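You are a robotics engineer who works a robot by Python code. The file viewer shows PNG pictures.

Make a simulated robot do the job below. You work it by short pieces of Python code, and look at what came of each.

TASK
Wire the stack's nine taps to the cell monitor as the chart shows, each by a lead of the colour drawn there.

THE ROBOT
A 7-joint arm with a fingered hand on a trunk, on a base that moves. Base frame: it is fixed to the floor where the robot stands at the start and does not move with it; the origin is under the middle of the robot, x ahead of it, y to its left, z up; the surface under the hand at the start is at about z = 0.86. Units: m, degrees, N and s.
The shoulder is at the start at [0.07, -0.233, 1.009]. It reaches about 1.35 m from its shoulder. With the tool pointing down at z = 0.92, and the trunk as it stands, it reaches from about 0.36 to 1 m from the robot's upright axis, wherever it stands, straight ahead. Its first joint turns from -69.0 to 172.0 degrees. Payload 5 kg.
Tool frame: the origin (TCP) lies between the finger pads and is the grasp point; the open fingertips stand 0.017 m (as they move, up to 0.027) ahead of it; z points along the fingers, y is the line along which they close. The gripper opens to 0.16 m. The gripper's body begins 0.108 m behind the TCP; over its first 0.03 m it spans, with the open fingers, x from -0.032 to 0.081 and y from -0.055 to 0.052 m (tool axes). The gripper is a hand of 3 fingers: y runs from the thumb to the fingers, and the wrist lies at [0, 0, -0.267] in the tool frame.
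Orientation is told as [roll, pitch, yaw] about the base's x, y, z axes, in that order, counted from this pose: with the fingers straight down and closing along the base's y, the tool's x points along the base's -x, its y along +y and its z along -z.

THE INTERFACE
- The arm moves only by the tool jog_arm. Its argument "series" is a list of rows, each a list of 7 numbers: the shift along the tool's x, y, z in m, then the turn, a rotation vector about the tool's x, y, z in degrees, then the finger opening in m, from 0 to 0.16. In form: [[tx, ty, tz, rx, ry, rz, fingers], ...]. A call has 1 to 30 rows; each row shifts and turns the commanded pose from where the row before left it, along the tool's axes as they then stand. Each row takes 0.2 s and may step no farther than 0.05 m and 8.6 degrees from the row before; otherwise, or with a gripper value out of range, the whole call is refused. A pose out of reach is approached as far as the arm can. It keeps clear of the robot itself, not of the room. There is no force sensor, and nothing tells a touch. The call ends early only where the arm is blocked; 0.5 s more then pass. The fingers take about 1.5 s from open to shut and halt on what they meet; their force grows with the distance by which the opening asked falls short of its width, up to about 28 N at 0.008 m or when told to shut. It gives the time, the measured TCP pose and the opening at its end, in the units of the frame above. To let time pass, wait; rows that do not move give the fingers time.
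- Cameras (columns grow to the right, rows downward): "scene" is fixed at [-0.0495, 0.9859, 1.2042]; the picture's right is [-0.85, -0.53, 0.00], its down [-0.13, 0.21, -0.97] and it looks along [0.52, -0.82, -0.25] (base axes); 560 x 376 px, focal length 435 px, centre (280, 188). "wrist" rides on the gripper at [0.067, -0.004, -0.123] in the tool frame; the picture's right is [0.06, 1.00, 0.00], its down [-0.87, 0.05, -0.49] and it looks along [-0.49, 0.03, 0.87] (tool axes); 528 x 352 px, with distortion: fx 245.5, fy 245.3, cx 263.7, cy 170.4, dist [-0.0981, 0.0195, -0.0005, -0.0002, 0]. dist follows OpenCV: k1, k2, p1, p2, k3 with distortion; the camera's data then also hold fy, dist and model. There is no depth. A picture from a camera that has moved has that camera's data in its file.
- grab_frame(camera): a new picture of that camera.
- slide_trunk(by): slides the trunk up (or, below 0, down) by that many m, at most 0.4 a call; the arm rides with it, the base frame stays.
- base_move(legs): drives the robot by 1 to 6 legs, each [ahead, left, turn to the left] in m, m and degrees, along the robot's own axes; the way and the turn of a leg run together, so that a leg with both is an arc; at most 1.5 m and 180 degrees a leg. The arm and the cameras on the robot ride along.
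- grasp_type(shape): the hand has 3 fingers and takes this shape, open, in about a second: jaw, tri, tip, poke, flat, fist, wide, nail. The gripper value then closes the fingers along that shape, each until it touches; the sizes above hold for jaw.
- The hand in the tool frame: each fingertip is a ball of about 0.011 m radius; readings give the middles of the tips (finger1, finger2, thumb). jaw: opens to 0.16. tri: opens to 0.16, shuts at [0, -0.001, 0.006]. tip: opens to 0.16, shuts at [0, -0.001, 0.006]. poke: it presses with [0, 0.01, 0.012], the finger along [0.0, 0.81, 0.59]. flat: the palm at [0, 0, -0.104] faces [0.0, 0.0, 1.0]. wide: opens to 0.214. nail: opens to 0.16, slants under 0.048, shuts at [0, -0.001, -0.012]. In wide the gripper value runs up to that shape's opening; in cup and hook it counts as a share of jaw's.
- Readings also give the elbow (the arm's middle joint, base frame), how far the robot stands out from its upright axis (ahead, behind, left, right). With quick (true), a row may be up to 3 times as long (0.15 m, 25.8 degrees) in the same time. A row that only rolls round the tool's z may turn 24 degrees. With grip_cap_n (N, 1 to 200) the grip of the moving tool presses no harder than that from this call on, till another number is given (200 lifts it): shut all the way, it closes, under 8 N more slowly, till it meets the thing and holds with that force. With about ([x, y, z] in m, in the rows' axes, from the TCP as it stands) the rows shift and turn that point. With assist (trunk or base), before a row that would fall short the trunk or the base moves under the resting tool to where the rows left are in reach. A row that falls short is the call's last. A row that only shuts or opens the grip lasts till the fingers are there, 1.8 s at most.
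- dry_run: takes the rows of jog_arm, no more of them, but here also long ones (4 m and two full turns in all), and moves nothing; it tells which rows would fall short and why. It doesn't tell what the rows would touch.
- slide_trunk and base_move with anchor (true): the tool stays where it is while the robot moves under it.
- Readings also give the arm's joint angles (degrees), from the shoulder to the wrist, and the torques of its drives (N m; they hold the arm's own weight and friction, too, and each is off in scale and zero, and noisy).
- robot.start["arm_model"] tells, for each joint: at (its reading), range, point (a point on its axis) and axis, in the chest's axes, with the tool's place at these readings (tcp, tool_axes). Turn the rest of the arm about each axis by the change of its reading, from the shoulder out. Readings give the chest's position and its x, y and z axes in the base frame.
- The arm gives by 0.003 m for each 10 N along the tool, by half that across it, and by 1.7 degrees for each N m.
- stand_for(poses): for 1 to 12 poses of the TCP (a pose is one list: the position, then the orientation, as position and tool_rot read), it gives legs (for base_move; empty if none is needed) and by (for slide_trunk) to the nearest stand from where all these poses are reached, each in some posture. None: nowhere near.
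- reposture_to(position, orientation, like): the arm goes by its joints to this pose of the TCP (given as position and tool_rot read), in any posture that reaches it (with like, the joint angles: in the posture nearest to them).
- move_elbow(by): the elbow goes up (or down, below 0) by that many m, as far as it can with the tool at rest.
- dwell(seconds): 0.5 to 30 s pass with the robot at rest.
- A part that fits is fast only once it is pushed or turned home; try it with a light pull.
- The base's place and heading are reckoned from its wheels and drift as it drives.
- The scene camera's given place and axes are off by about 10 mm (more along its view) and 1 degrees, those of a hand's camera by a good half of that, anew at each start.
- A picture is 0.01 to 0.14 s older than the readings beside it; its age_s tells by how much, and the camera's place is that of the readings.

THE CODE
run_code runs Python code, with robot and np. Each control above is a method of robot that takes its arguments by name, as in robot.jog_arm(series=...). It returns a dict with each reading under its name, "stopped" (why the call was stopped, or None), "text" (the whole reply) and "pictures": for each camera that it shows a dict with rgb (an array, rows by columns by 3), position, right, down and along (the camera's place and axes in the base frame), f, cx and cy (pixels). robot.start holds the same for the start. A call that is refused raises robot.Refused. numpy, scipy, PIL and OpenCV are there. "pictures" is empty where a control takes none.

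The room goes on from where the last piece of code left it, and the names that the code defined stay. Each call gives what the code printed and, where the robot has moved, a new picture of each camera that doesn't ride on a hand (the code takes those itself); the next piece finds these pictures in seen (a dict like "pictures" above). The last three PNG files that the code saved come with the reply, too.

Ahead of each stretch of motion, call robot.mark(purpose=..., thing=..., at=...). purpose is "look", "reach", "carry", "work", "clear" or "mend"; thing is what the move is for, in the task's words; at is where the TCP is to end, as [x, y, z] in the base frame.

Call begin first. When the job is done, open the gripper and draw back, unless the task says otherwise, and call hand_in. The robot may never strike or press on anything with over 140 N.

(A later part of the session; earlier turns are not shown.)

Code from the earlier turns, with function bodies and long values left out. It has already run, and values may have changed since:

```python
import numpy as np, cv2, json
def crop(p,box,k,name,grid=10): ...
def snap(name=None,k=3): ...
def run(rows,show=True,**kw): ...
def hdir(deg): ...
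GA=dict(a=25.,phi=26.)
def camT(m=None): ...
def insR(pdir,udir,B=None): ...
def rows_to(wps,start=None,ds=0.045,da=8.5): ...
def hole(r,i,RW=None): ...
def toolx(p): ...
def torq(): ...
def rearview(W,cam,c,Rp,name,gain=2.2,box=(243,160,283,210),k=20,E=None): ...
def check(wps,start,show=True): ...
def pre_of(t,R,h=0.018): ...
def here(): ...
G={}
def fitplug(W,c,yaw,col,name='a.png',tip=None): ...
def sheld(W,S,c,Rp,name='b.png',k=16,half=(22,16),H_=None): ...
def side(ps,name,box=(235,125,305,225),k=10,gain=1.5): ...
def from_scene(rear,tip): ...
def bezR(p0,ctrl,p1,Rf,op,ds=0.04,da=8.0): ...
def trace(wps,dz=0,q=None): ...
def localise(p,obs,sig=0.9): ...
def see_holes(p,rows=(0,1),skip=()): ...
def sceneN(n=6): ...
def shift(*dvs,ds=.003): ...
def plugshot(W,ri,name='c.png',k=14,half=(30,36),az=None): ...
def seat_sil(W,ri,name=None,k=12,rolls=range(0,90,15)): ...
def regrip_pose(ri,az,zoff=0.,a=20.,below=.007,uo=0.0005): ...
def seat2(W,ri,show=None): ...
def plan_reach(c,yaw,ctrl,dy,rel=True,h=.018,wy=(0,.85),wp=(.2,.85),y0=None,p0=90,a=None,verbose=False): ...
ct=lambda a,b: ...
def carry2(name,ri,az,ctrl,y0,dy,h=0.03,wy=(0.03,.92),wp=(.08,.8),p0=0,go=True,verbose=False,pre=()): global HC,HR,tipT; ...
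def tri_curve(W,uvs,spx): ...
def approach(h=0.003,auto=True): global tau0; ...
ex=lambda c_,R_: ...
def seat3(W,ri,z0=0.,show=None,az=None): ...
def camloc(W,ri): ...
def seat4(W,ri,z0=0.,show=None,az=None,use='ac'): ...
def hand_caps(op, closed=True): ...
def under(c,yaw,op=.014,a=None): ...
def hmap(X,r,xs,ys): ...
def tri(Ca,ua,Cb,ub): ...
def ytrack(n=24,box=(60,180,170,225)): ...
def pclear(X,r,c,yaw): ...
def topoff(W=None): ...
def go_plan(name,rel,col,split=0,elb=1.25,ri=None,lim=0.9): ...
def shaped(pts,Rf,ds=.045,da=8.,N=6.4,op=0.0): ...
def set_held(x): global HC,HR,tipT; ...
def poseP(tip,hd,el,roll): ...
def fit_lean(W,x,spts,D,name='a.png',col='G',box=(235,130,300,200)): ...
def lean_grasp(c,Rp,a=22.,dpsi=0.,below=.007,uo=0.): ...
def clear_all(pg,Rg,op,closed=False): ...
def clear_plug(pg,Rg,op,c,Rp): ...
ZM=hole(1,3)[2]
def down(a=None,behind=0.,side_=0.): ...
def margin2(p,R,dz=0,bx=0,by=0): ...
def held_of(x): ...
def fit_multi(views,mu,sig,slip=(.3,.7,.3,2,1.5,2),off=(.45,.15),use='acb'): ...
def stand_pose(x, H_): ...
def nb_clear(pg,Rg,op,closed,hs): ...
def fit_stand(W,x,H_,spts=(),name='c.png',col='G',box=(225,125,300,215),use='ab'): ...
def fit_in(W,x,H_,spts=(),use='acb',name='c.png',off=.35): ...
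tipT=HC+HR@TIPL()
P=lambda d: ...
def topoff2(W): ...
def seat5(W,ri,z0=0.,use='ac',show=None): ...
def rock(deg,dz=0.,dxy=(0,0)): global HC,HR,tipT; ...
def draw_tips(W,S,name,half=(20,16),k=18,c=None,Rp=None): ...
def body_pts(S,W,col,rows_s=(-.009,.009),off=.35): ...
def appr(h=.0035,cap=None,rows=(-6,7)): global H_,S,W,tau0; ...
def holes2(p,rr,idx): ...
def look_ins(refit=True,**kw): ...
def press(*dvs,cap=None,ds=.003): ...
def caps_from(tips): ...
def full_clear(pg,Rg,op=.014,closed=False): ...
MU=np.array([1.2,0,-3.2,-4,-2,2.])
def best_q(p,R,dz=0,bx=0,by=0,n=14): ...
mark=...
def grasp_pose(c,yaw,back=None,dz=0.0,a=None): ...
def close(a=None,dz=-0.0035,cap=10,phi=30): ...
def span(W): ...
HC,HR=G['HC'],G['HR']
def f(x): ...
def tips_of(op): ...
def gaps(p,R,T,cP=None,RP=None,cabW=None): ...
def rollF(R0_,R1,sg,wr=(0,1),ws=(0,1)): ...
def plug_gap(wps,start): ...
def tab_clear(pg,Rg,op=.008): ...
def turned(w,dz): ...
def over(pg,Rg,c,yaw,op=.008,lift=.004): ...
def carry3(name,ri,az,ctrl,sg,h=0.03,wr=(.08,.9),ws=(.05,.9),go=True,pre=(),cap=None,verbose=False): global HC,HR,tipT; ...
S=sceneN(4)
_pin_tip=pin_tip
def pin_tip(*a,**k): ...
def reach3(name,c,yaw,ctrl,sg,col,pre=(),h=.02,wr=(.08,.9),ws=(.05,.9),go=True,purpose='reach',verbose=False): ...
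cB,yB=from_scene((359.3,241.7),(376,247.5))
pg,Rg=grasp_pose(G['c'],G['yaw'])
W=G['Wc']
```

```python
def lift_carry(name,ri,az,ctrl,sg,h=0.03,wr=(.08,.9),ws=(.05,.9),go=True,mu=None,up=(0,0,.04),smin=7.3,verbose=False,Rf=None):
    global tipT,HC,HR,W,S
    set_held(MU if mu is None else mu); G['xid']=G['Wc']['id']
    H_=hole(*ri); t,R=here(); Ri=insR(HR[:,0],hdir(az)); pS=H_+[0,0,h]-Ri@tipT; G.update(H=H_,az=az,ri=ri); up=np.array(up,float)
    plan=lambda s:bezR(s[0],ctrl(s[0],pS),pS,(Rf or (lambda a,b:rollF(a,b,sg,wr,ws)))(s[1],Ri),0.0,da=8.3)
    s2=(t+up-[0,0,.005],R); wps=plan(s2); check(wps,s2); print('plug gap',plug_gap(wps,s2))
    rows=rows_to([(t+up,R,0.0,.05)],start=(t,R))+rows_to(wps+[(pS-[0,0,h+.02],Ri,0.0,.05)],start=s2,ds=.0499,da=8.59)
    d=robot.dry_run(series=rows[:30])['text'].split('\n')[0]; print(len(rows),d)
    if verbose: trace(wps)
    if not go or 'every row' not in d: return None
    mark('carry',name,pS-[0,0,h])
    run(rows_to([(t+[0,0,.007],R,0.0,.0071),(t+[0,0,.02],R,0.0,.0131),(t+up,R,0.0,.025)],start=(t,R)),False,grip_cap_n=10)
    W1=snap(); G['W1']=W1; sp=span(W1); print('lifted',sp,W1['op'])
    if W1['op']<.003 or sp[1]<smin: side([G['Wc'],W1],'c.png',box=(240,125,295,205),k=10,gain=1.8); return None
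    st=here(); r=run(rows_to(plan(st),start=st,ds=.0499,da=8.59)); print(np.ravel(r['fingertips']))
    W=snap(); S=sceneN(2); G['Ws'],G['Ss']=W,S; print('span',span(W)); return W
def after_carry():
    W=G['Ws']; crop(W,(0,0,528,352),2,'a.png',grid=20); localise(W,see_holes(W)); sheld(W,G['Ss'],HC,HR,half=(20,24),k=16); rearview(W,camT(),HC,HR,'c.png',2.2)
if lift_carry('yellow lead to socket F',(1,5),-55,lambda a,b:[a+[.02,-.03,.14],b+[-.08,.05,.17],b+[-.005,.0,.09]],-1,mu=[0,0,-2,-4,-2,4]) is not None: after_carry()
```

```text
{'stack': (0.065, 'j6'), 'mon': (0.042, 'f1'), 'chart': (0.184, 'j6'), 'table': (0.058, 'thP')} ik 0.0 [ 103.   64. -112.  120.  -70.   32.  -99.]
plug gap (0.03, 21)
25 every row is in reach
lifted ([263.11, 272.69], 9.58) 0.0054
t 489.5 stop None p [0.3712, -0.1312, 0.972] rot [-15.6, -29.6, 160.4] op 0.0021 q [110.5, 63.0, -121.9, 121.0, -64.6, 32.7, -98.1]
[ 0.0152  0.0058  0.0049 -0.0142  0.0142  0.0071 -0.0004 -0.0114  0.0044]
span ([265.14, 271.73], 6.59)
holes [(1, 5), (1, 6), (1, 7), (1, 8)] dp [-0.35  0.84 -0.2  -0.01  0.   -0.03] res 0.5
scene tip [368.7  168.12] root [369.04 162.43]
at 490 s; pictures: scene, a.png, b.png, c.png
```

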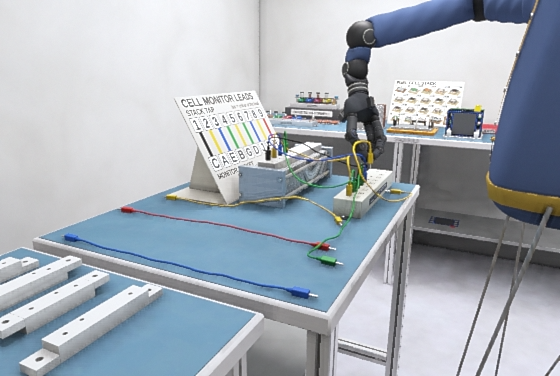

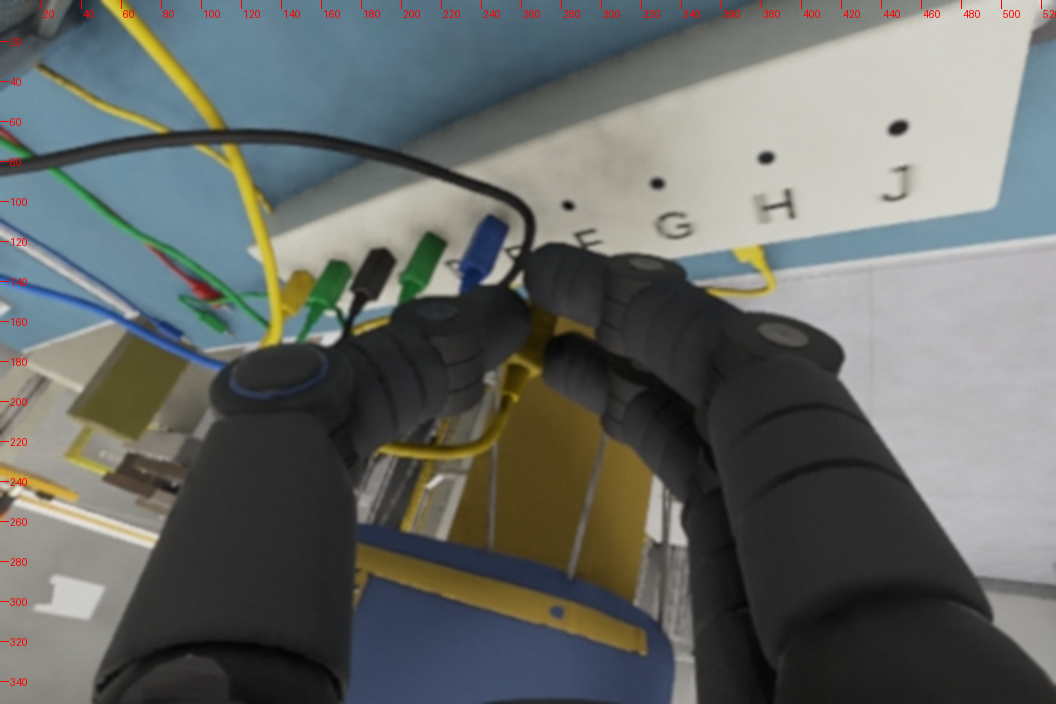

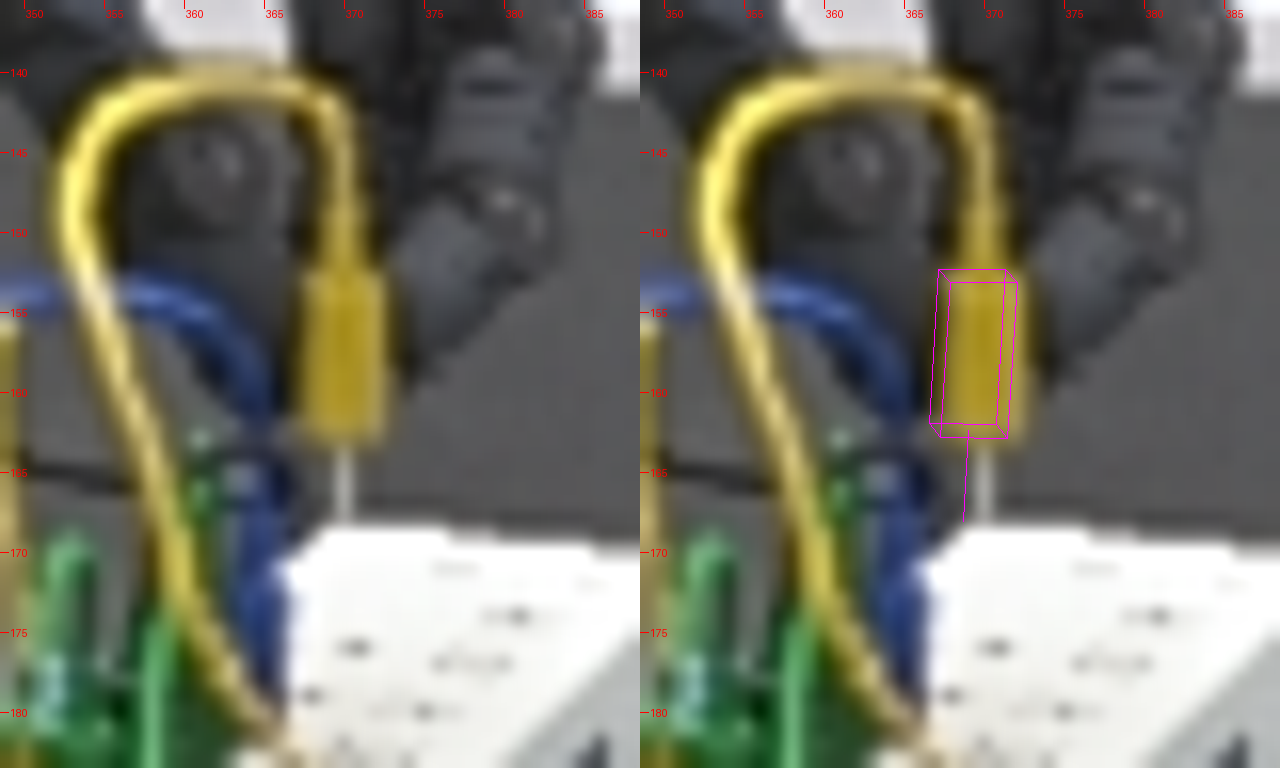

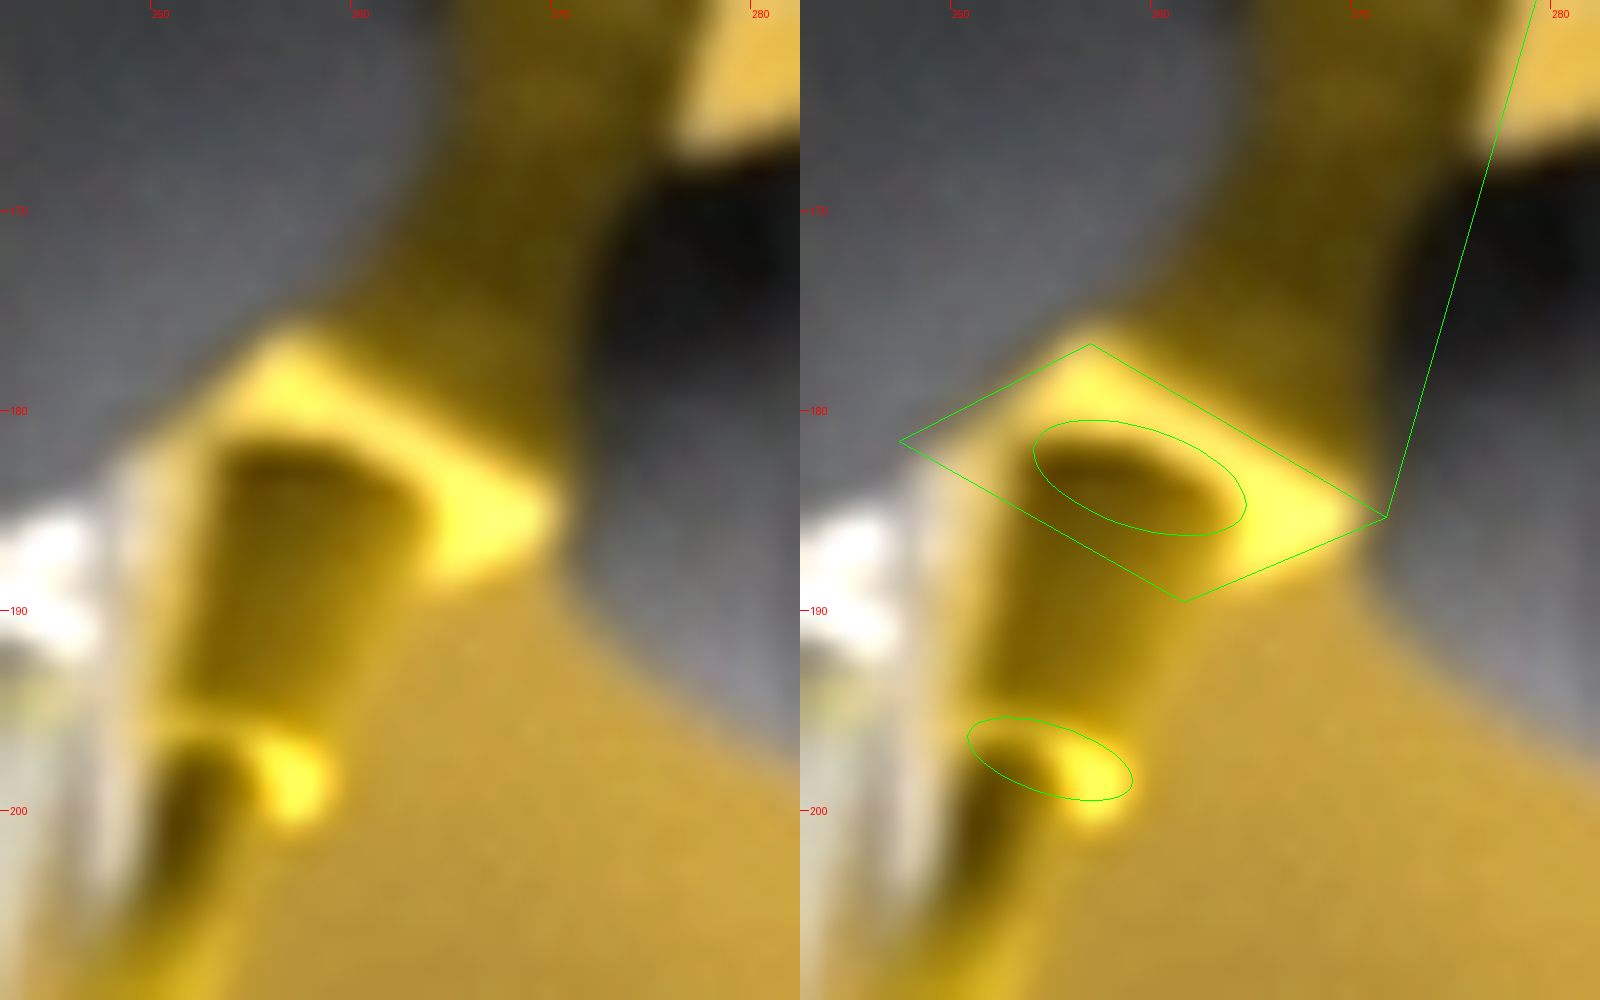

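```python
W,S=G['Ws'],G['Ss']; f=S['f32']
def pin_u(S,rows,u0):
    out=[]
    for v in rows:
        xs=np.arange(u0-2,u0+3); r=S['f32'][v,xs].mean(1); r=np.abs(r-np.linspace(r[0],r[-1],5)); out.append((xs*r).sum()/r.sum())
    return np.round(out,2)
print(pin_u(S,(165,166,167),370))
sp=body_pts(S,W,'Y')+[(.023,(float(pin_u(S,(165,166,167),370).mean()),166),(.12,9)),(.0135,(370,162.9),(9,.4))]
fit_multi([(W,sp)],np.array([0,0,-2,-4,-2,4.]),[1.5,1.5,1.5,6,4,4],off=(.4,.1),use='abr')
rearview(W,camT(),HC,HR,'c.png',2.2); sheld(W,S,HC,HR,half=(20,24),k=16)
```

```text
[370.02 370.   370.01]
-0.009 154 367.7 372.49 centre 370.1 model 369.88
0.009 161 367.49 372.34 centre 369.91 model 369.49
[[-0.3 -0.4 -2.8 -4.6  0.   1.8]] off 0.39 tip-hole [-3.82  0.08 30.41] +- [0.8 1.1 0.6]
scene tip [369.54 168.14] root [369.61 162.41]
at 490 s; pictures: c.png, b.png
```

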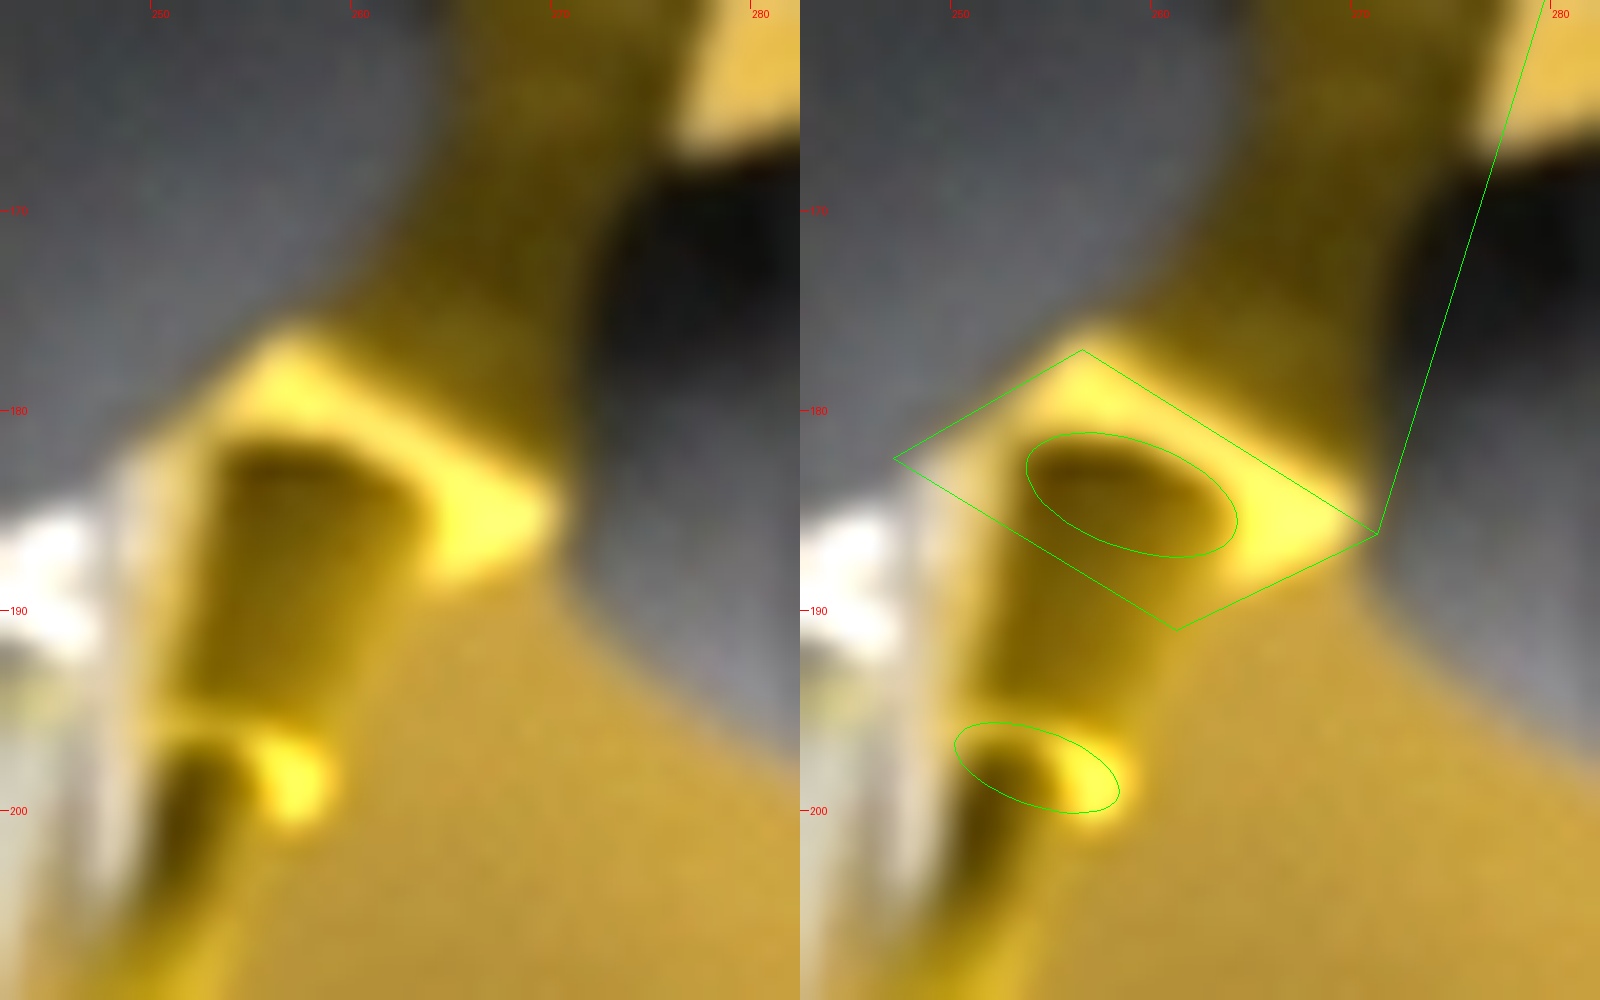

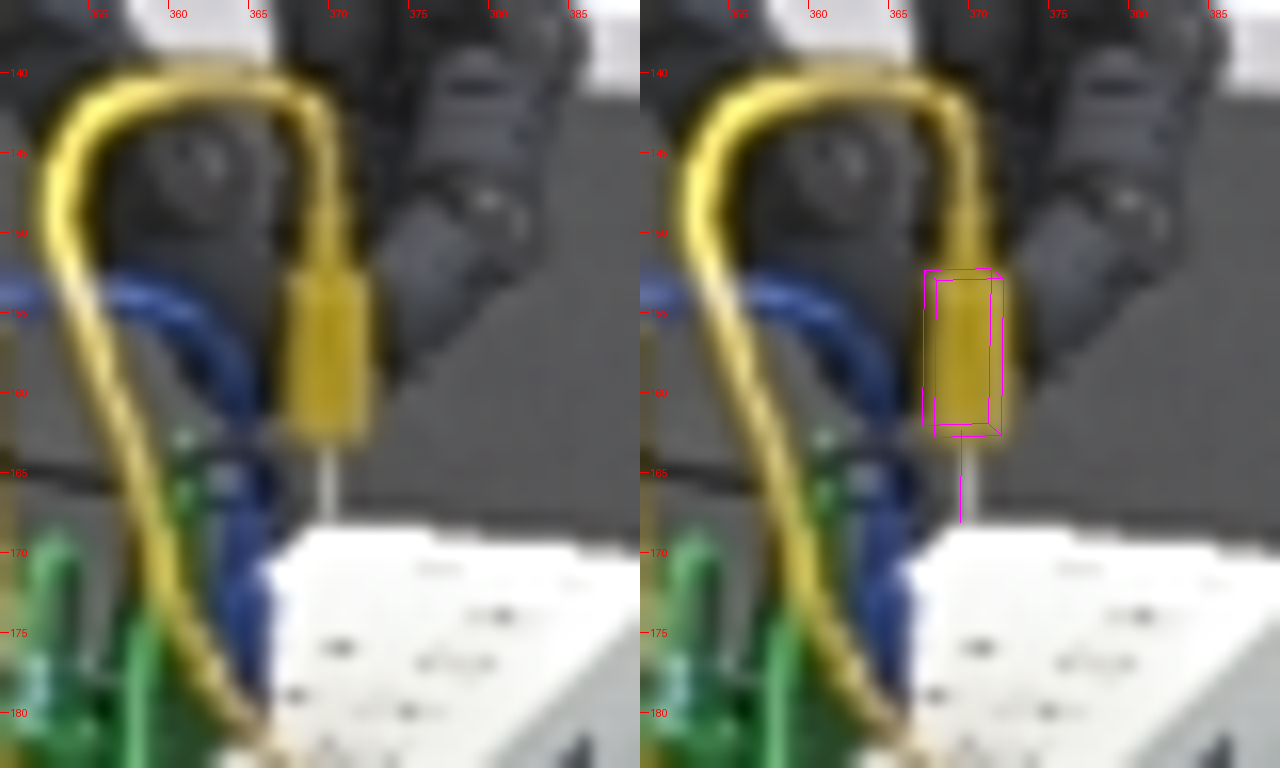

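```python
W0,sp0=W,sp
mark('carry','yellow lead to socket F',G['H']+[0.012,-.008,.042])
sp=appr()
print(span(W))
```

```text
holes [(1, 7), (1, 8)] dp [-0.41  0.57 -0.28  0.01  0.   -0.  ] res 0.2
[1.57 0.89 4.01] [ 0.015   0.0076  0.0045 -0.0142  0.0142  0.0071 -0.0003 -0.0124  0.0045]
scene tip [366.97 177.23] root [367.38 171.62]
hole 367.54 178.65
[364 365 366 367 368 369 370 371 372]
172 [ 69  79  98 123 128 154 232 254 247] [ 69  86 137 248 255 252 250 250 250]
173 [ 76  72  77 122 179 234 250 249 244] [ 74  68  95 203 250 252 249 250 250]
174 [ 67  66  72 126 179 233 229 236 236] [ 65  59  93 206 254 250 249 250 250]
175 [ 69  61  72 136 180 224 216 217 223] [ 64  55 103 227 252 249 244 242 249]
176 [ 72  61  72 140 192 213 174 150 195] [ 74  54  99 222 248 242 202 170 229]
177 [ 66  52  79 166 208 216 212 211 215] [ 94  44 105 236 250 244 240 238 246]
178 [ 57  47  92 196 203 208 208 211 213] [104  46 104 236 240 240 239 240 242]
179 [ 85  40  77 164 141 180 198 205 206] [146  88  90 197 168 215 233 234 235]
180 [168  85  85 196 207 209 207 201 189] [148 144 116 228 230 233 233 232 218]
-0.009 164 366.41 370.77 centre 368.59 model 368.29
0.009 170 366.8 369.99 centre 368.4 model 367.84
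([264.49, 271.21], 6.72)
at 491 s; pictures: scene, a.png, b.png, c.png
```

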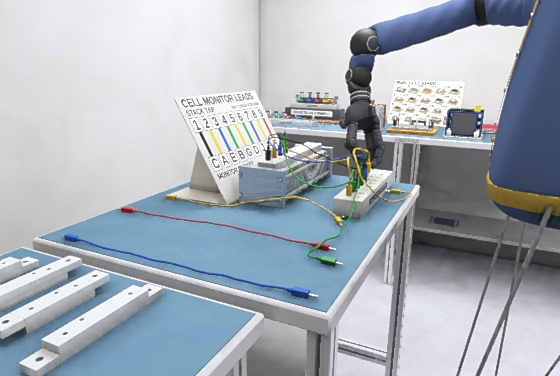

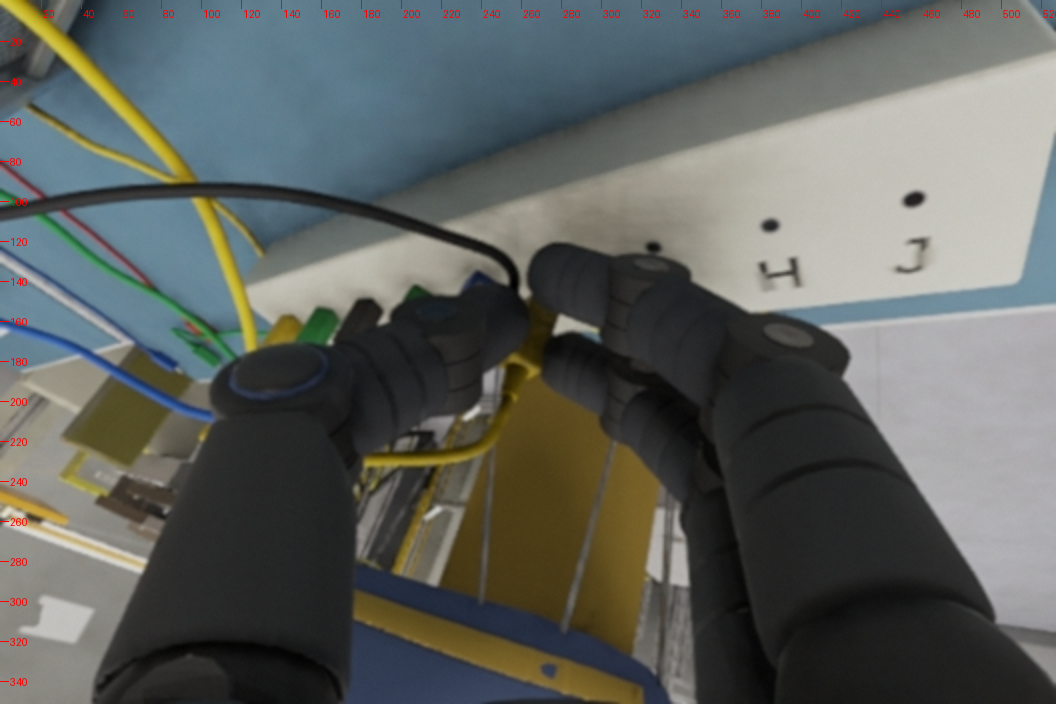

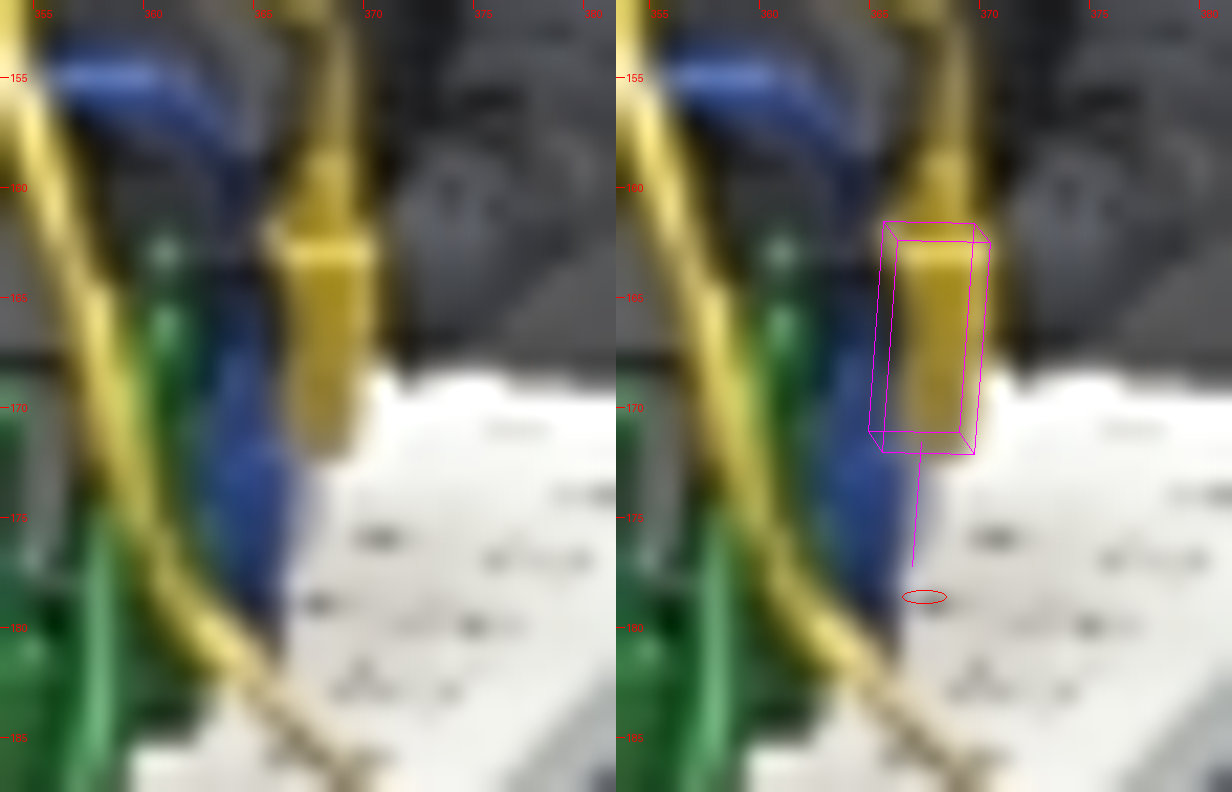

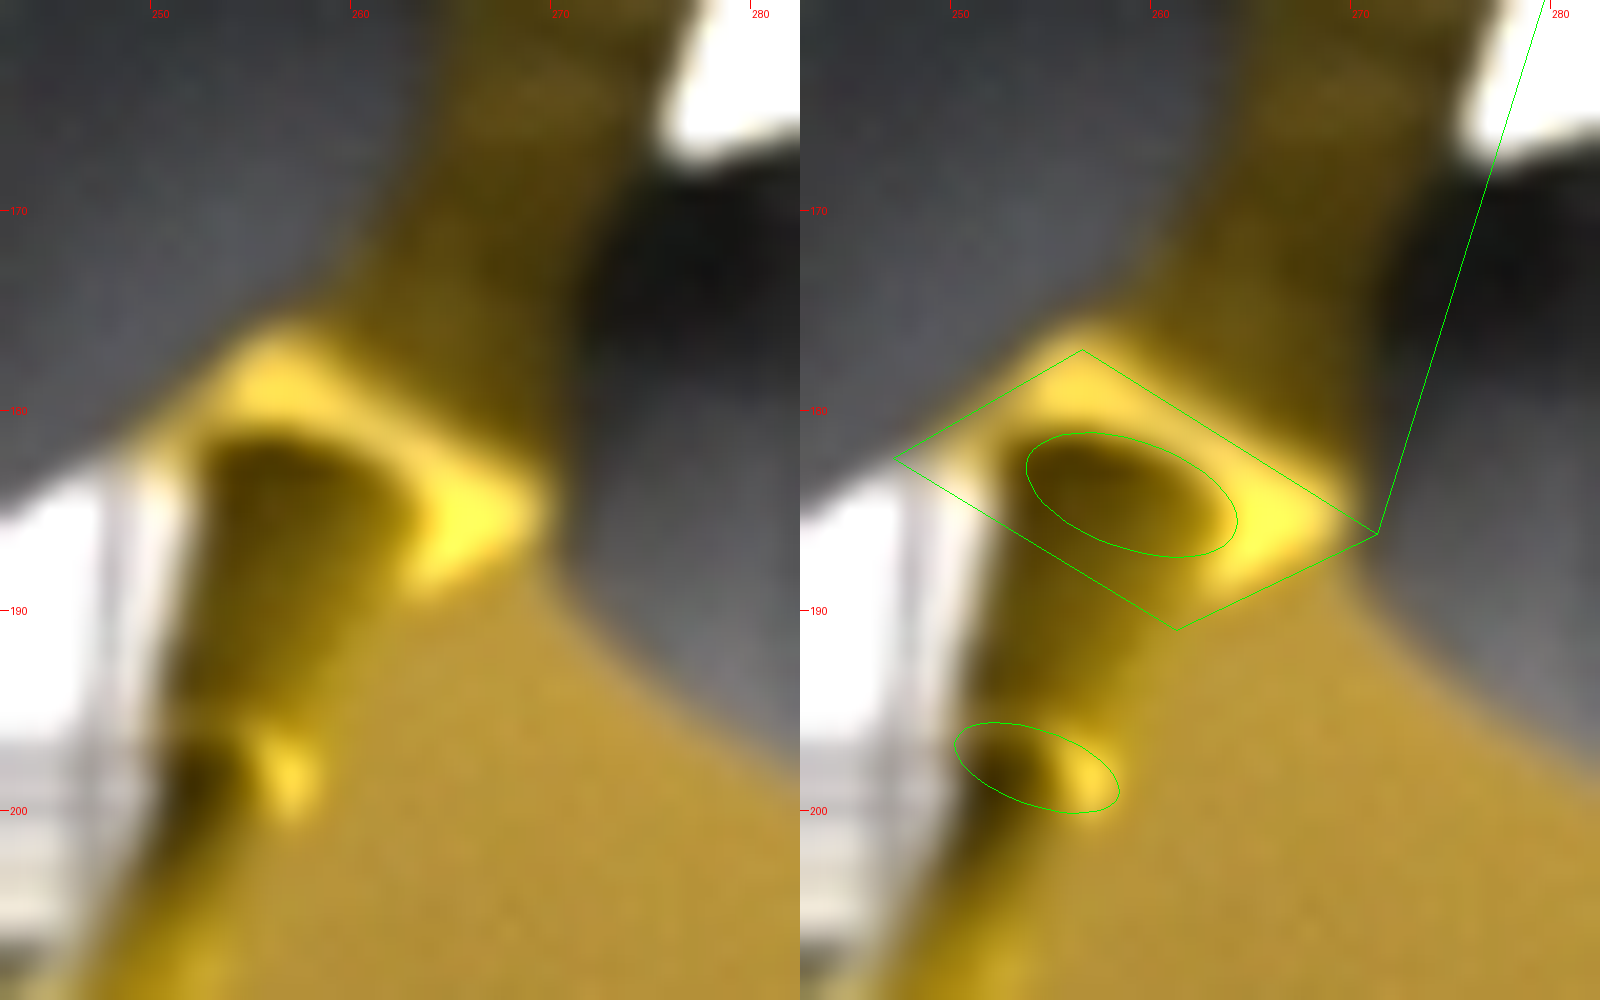

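```python
sp1=[(.023,(367.4,175),(.2,9)),(-.009,(368.45,164),(.3,9)),(.0135,(368,172.1),(9,.4))]
fit_multi([(W0,sp0),(W,sp1)],np.array([0,0,-2,-4,-2,4.]),[1.5,1.5,1.5,6,4,4],off=(.38,.08),use='abr')
rearview(W,camT(),HC,HR,'c.png',2.2,box=(243,140,288,210),k=14)
```

```text
[[-0.  -0.4 -3.1 -4.5 -0.5  1.8]
 [-0.  -0.3 -3.1 -4.5 -0.7  2.1]] off 0.37 tip-hole [1.82 0.96 3.75] +- [0.8 0.9 0.5]
at 491 s; pictures: c.png
```

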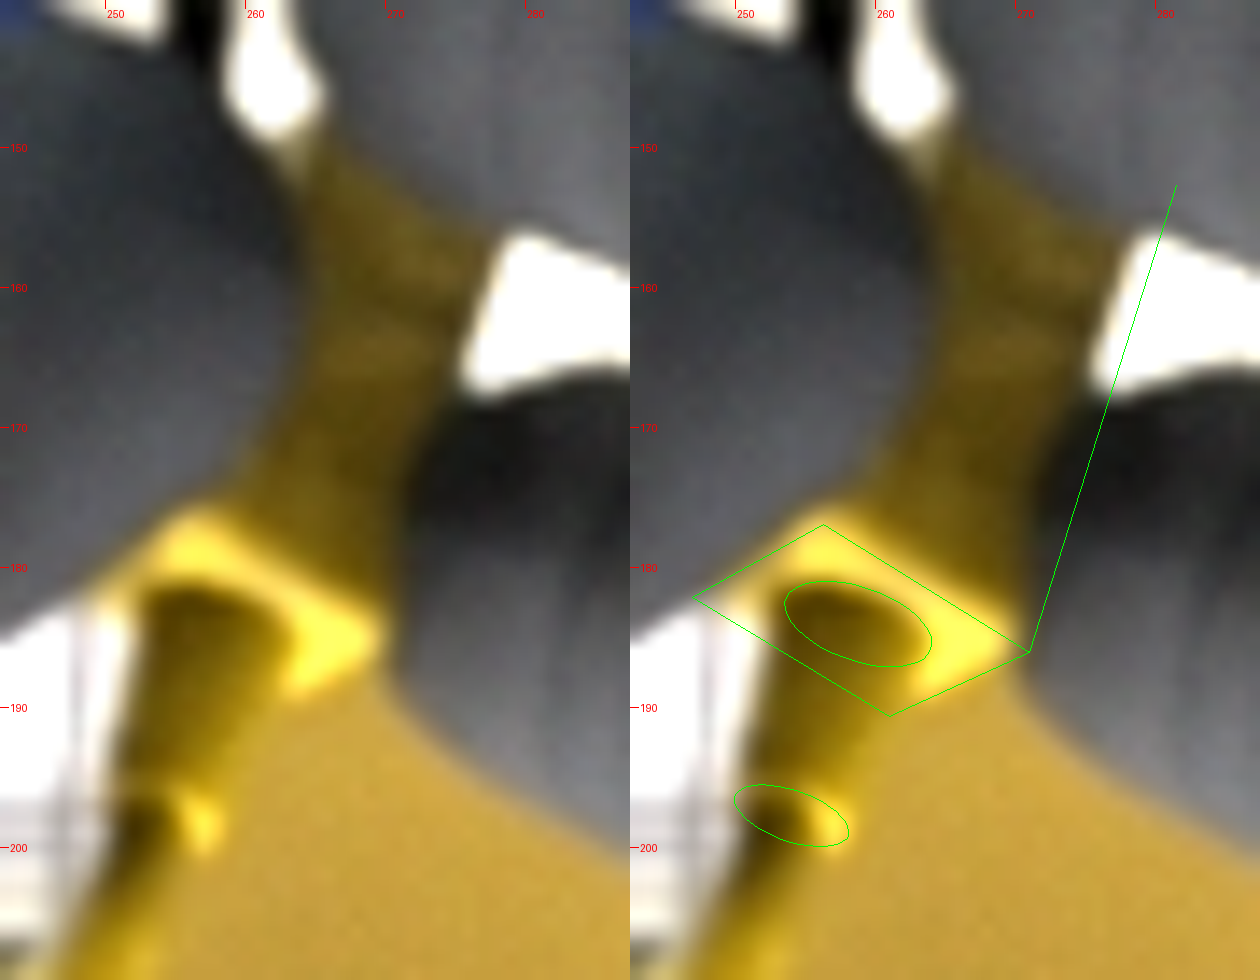

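```python
tau0=torq(); mark('work','yellow plug into socket F',G['H']+[0.012,-.008,.024])
W=shift([-1.7,-1.25,-2],[0,0,-5.7]); print(span(W))
```

```text
holes [(1, 7), (1, 8)] dp [ 0.15  0.7  -0.09  0.   -0.    0.  ] res 0.0
tip-hole [ 0.2   0.68 -3.55] F [ 0.5 -0.3  0.3] tips y [ 0.0076  0.0126 -0.0124]
scene tip [367.3  179.93] root [367.74 174.34]
scene hole [367.54 178.65]
([264.15, 271.33], 7.18)
at 492 s; pictures: scene, b.png, c.png
```

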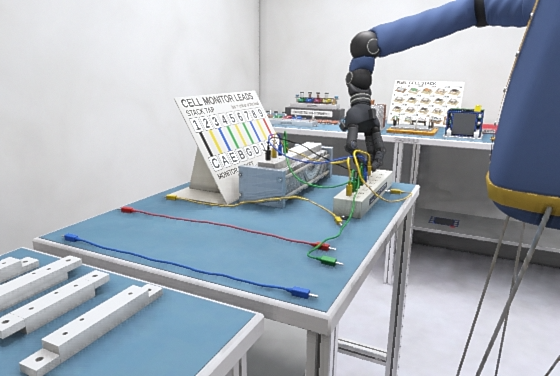

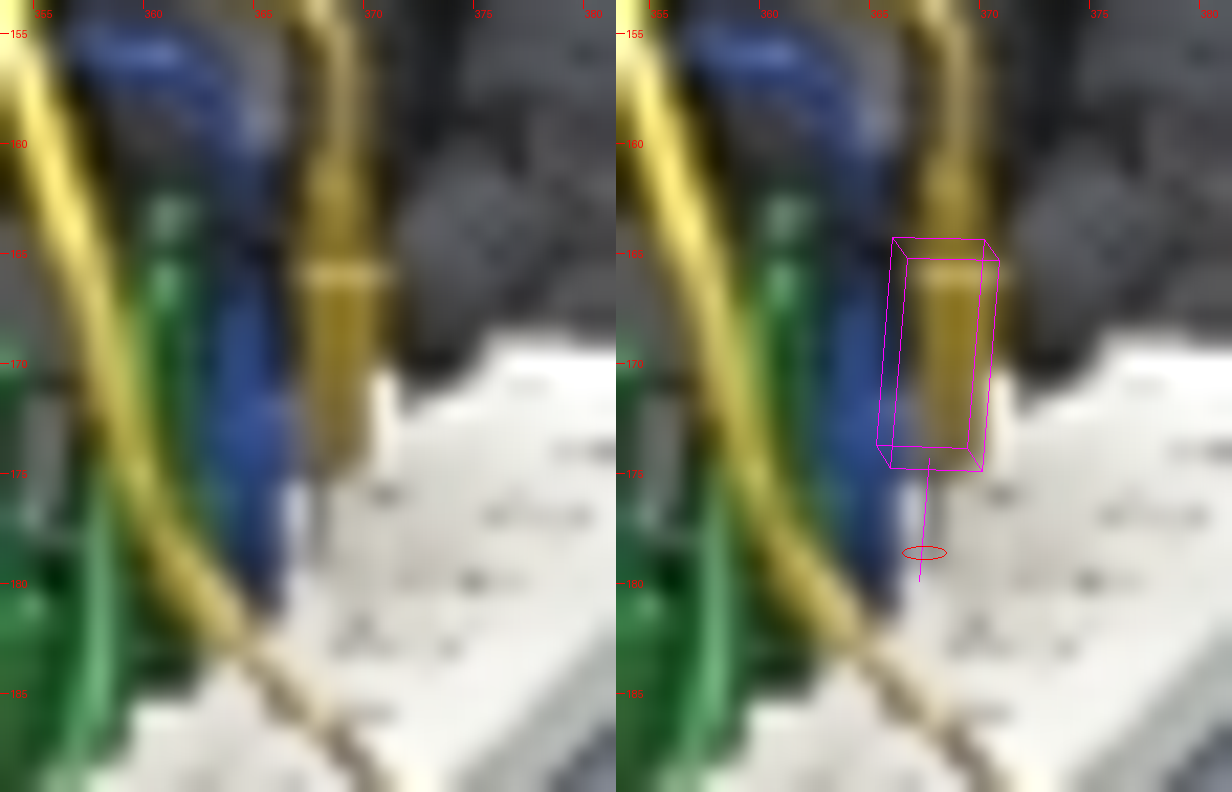

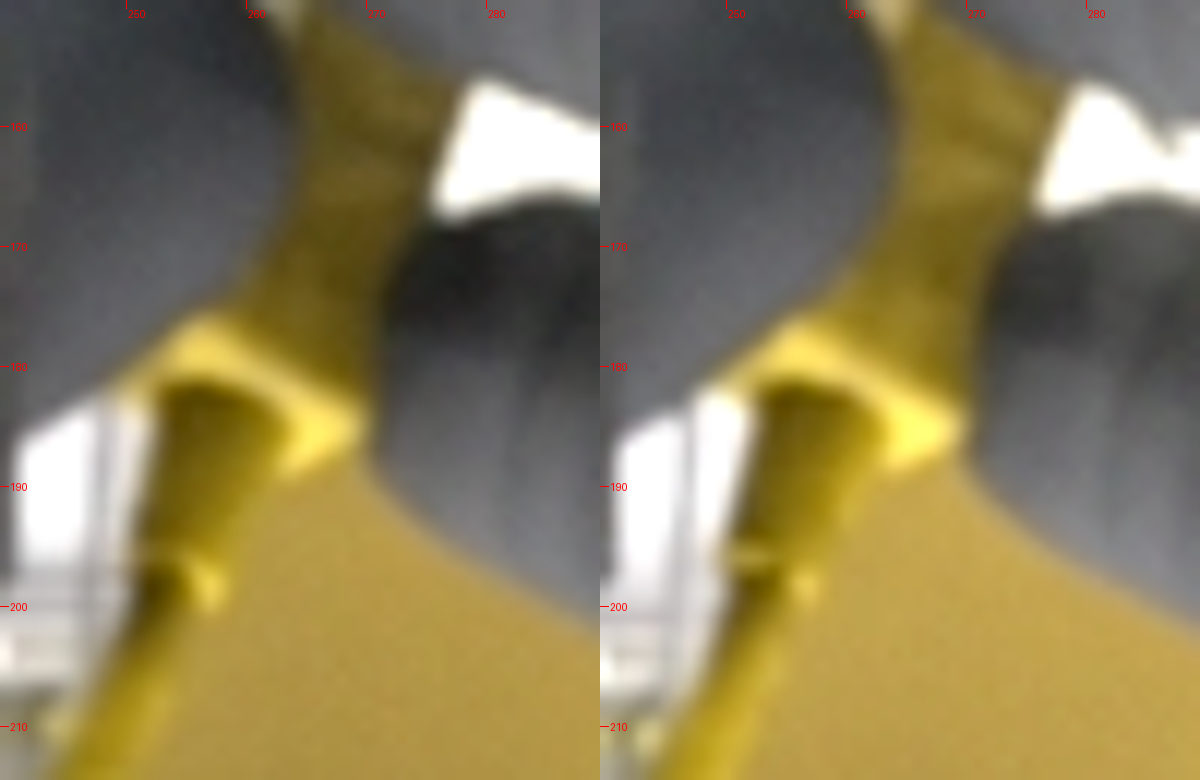

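```python
W,o=press([-.4,-.3,-3],[0,0,-8.5],cap=200)
t,R=toolx(W); print('f1 above top',((t+np.array(W['tips'])@R.T)[:,2]-ZM).round(4))
```

```text
holes [(1, 7), (1, 8)] dp [ 0.05 -0.4   0.29 -0.01 -0.   -0.  ] res 0.1
tip-hole [  0.24   0.81 -12.26] F [-0.7 -0.6 11.2] tips y [ 0.0009  0.0145 -0.0084]
scene tip [367.07 182.97] root [367.5 177.4]
scene hole [367.54 178.65]
top off xy, proud [-1.61 -0.19  4.44] slip in picture [ 1.64 -0.82]
f1 above top [0.0156 0.0225 0.0252]
at 494 s; pictures: scene, b.png, c.png
```

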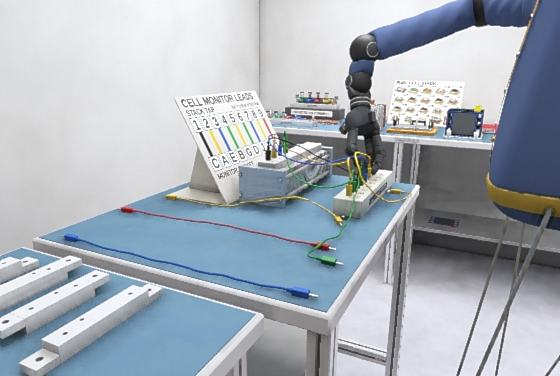

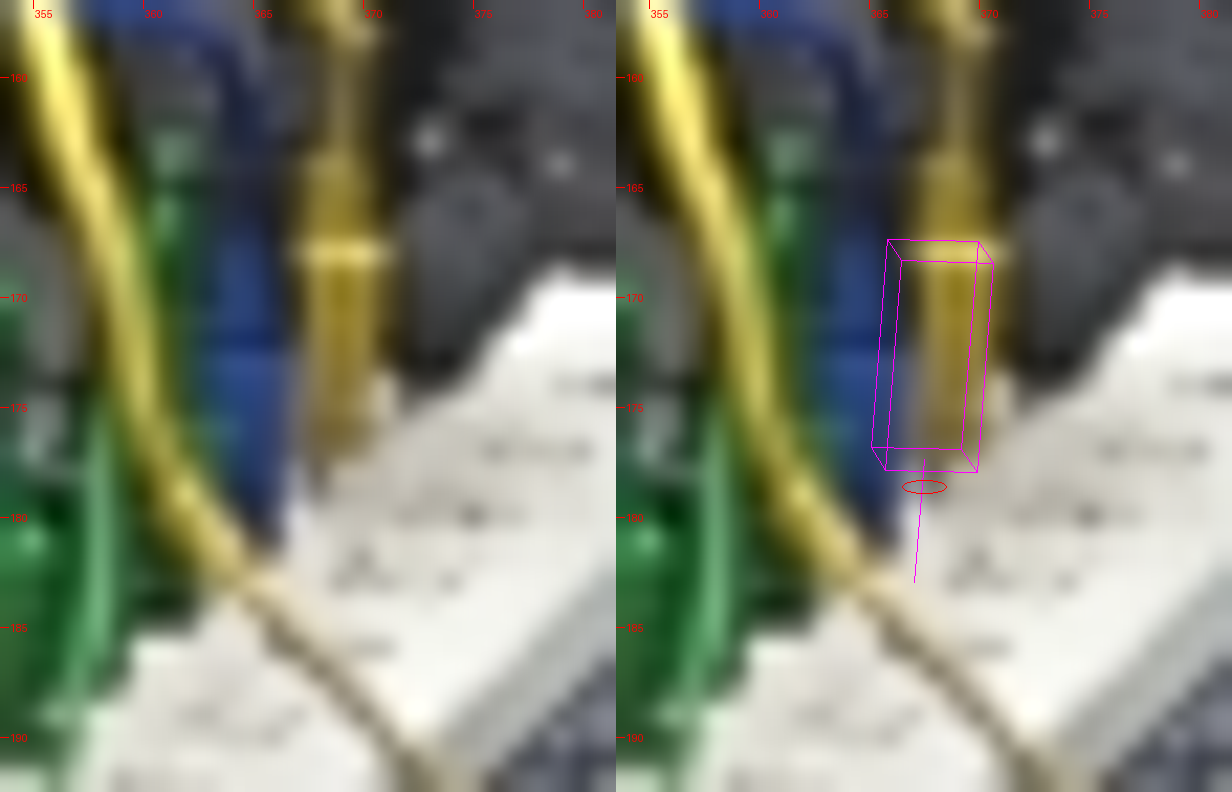

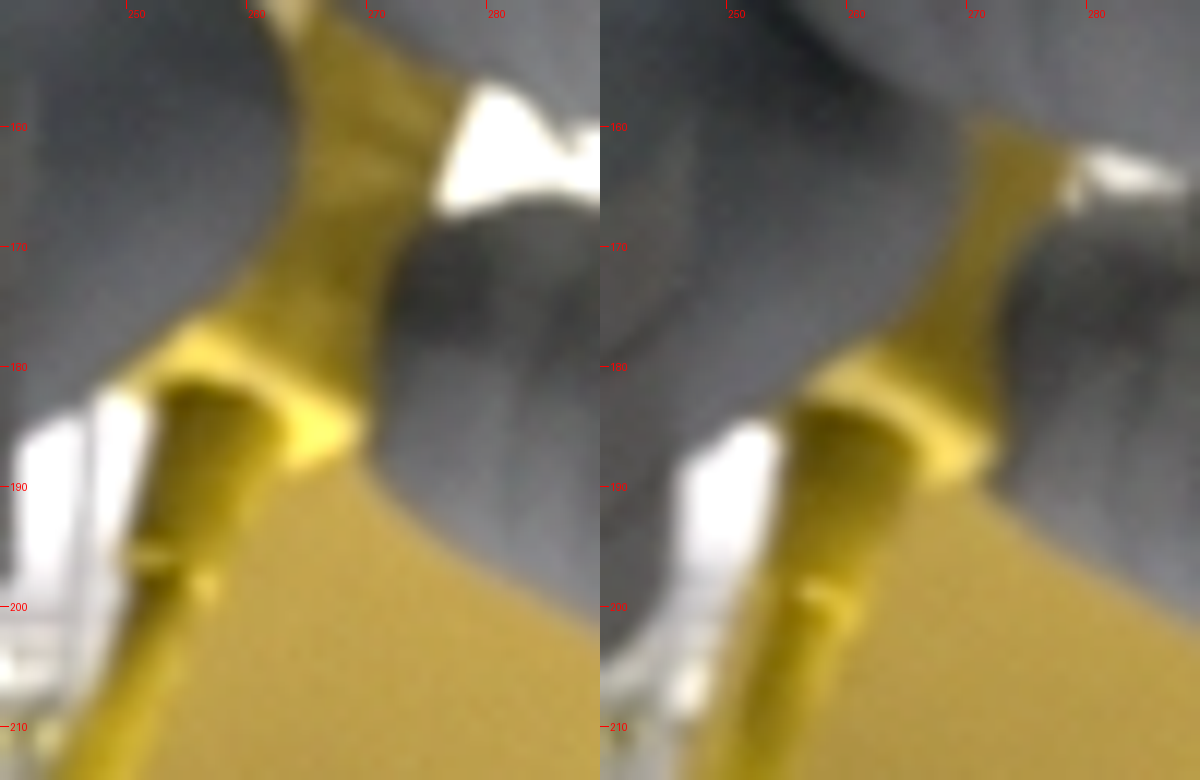

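```python
W,o=press([.6,.4,-3],[0,0,-5.3])
t,R=toolx(W); print('f1 above top',((t+np.array(W['tips'])@R.T)[:,2]-ZM).round(4))
```

```text
holes [(1, 7), (1, 8)] dp [ 0.31  1.13 -0.42 -0.01 -0.   -0.01] res 0.5
tip-hole [  0.49   0.76 -17.33] F [-3.6 -1.4 25.1] tips y [ 0.0012  0.0145 -0.0093]
scene tip [366.88 184.71] root [367.3  179.16]
scene hole [367.54 178.65]
top off xy, proud [-1.13  0.17 -0.4 ] slip in picture [ 1.17 -1.08]
f1 above top [0.0114 0.0174 0.0203]
at 495 s; pictures: scene, b.png, c.png
```

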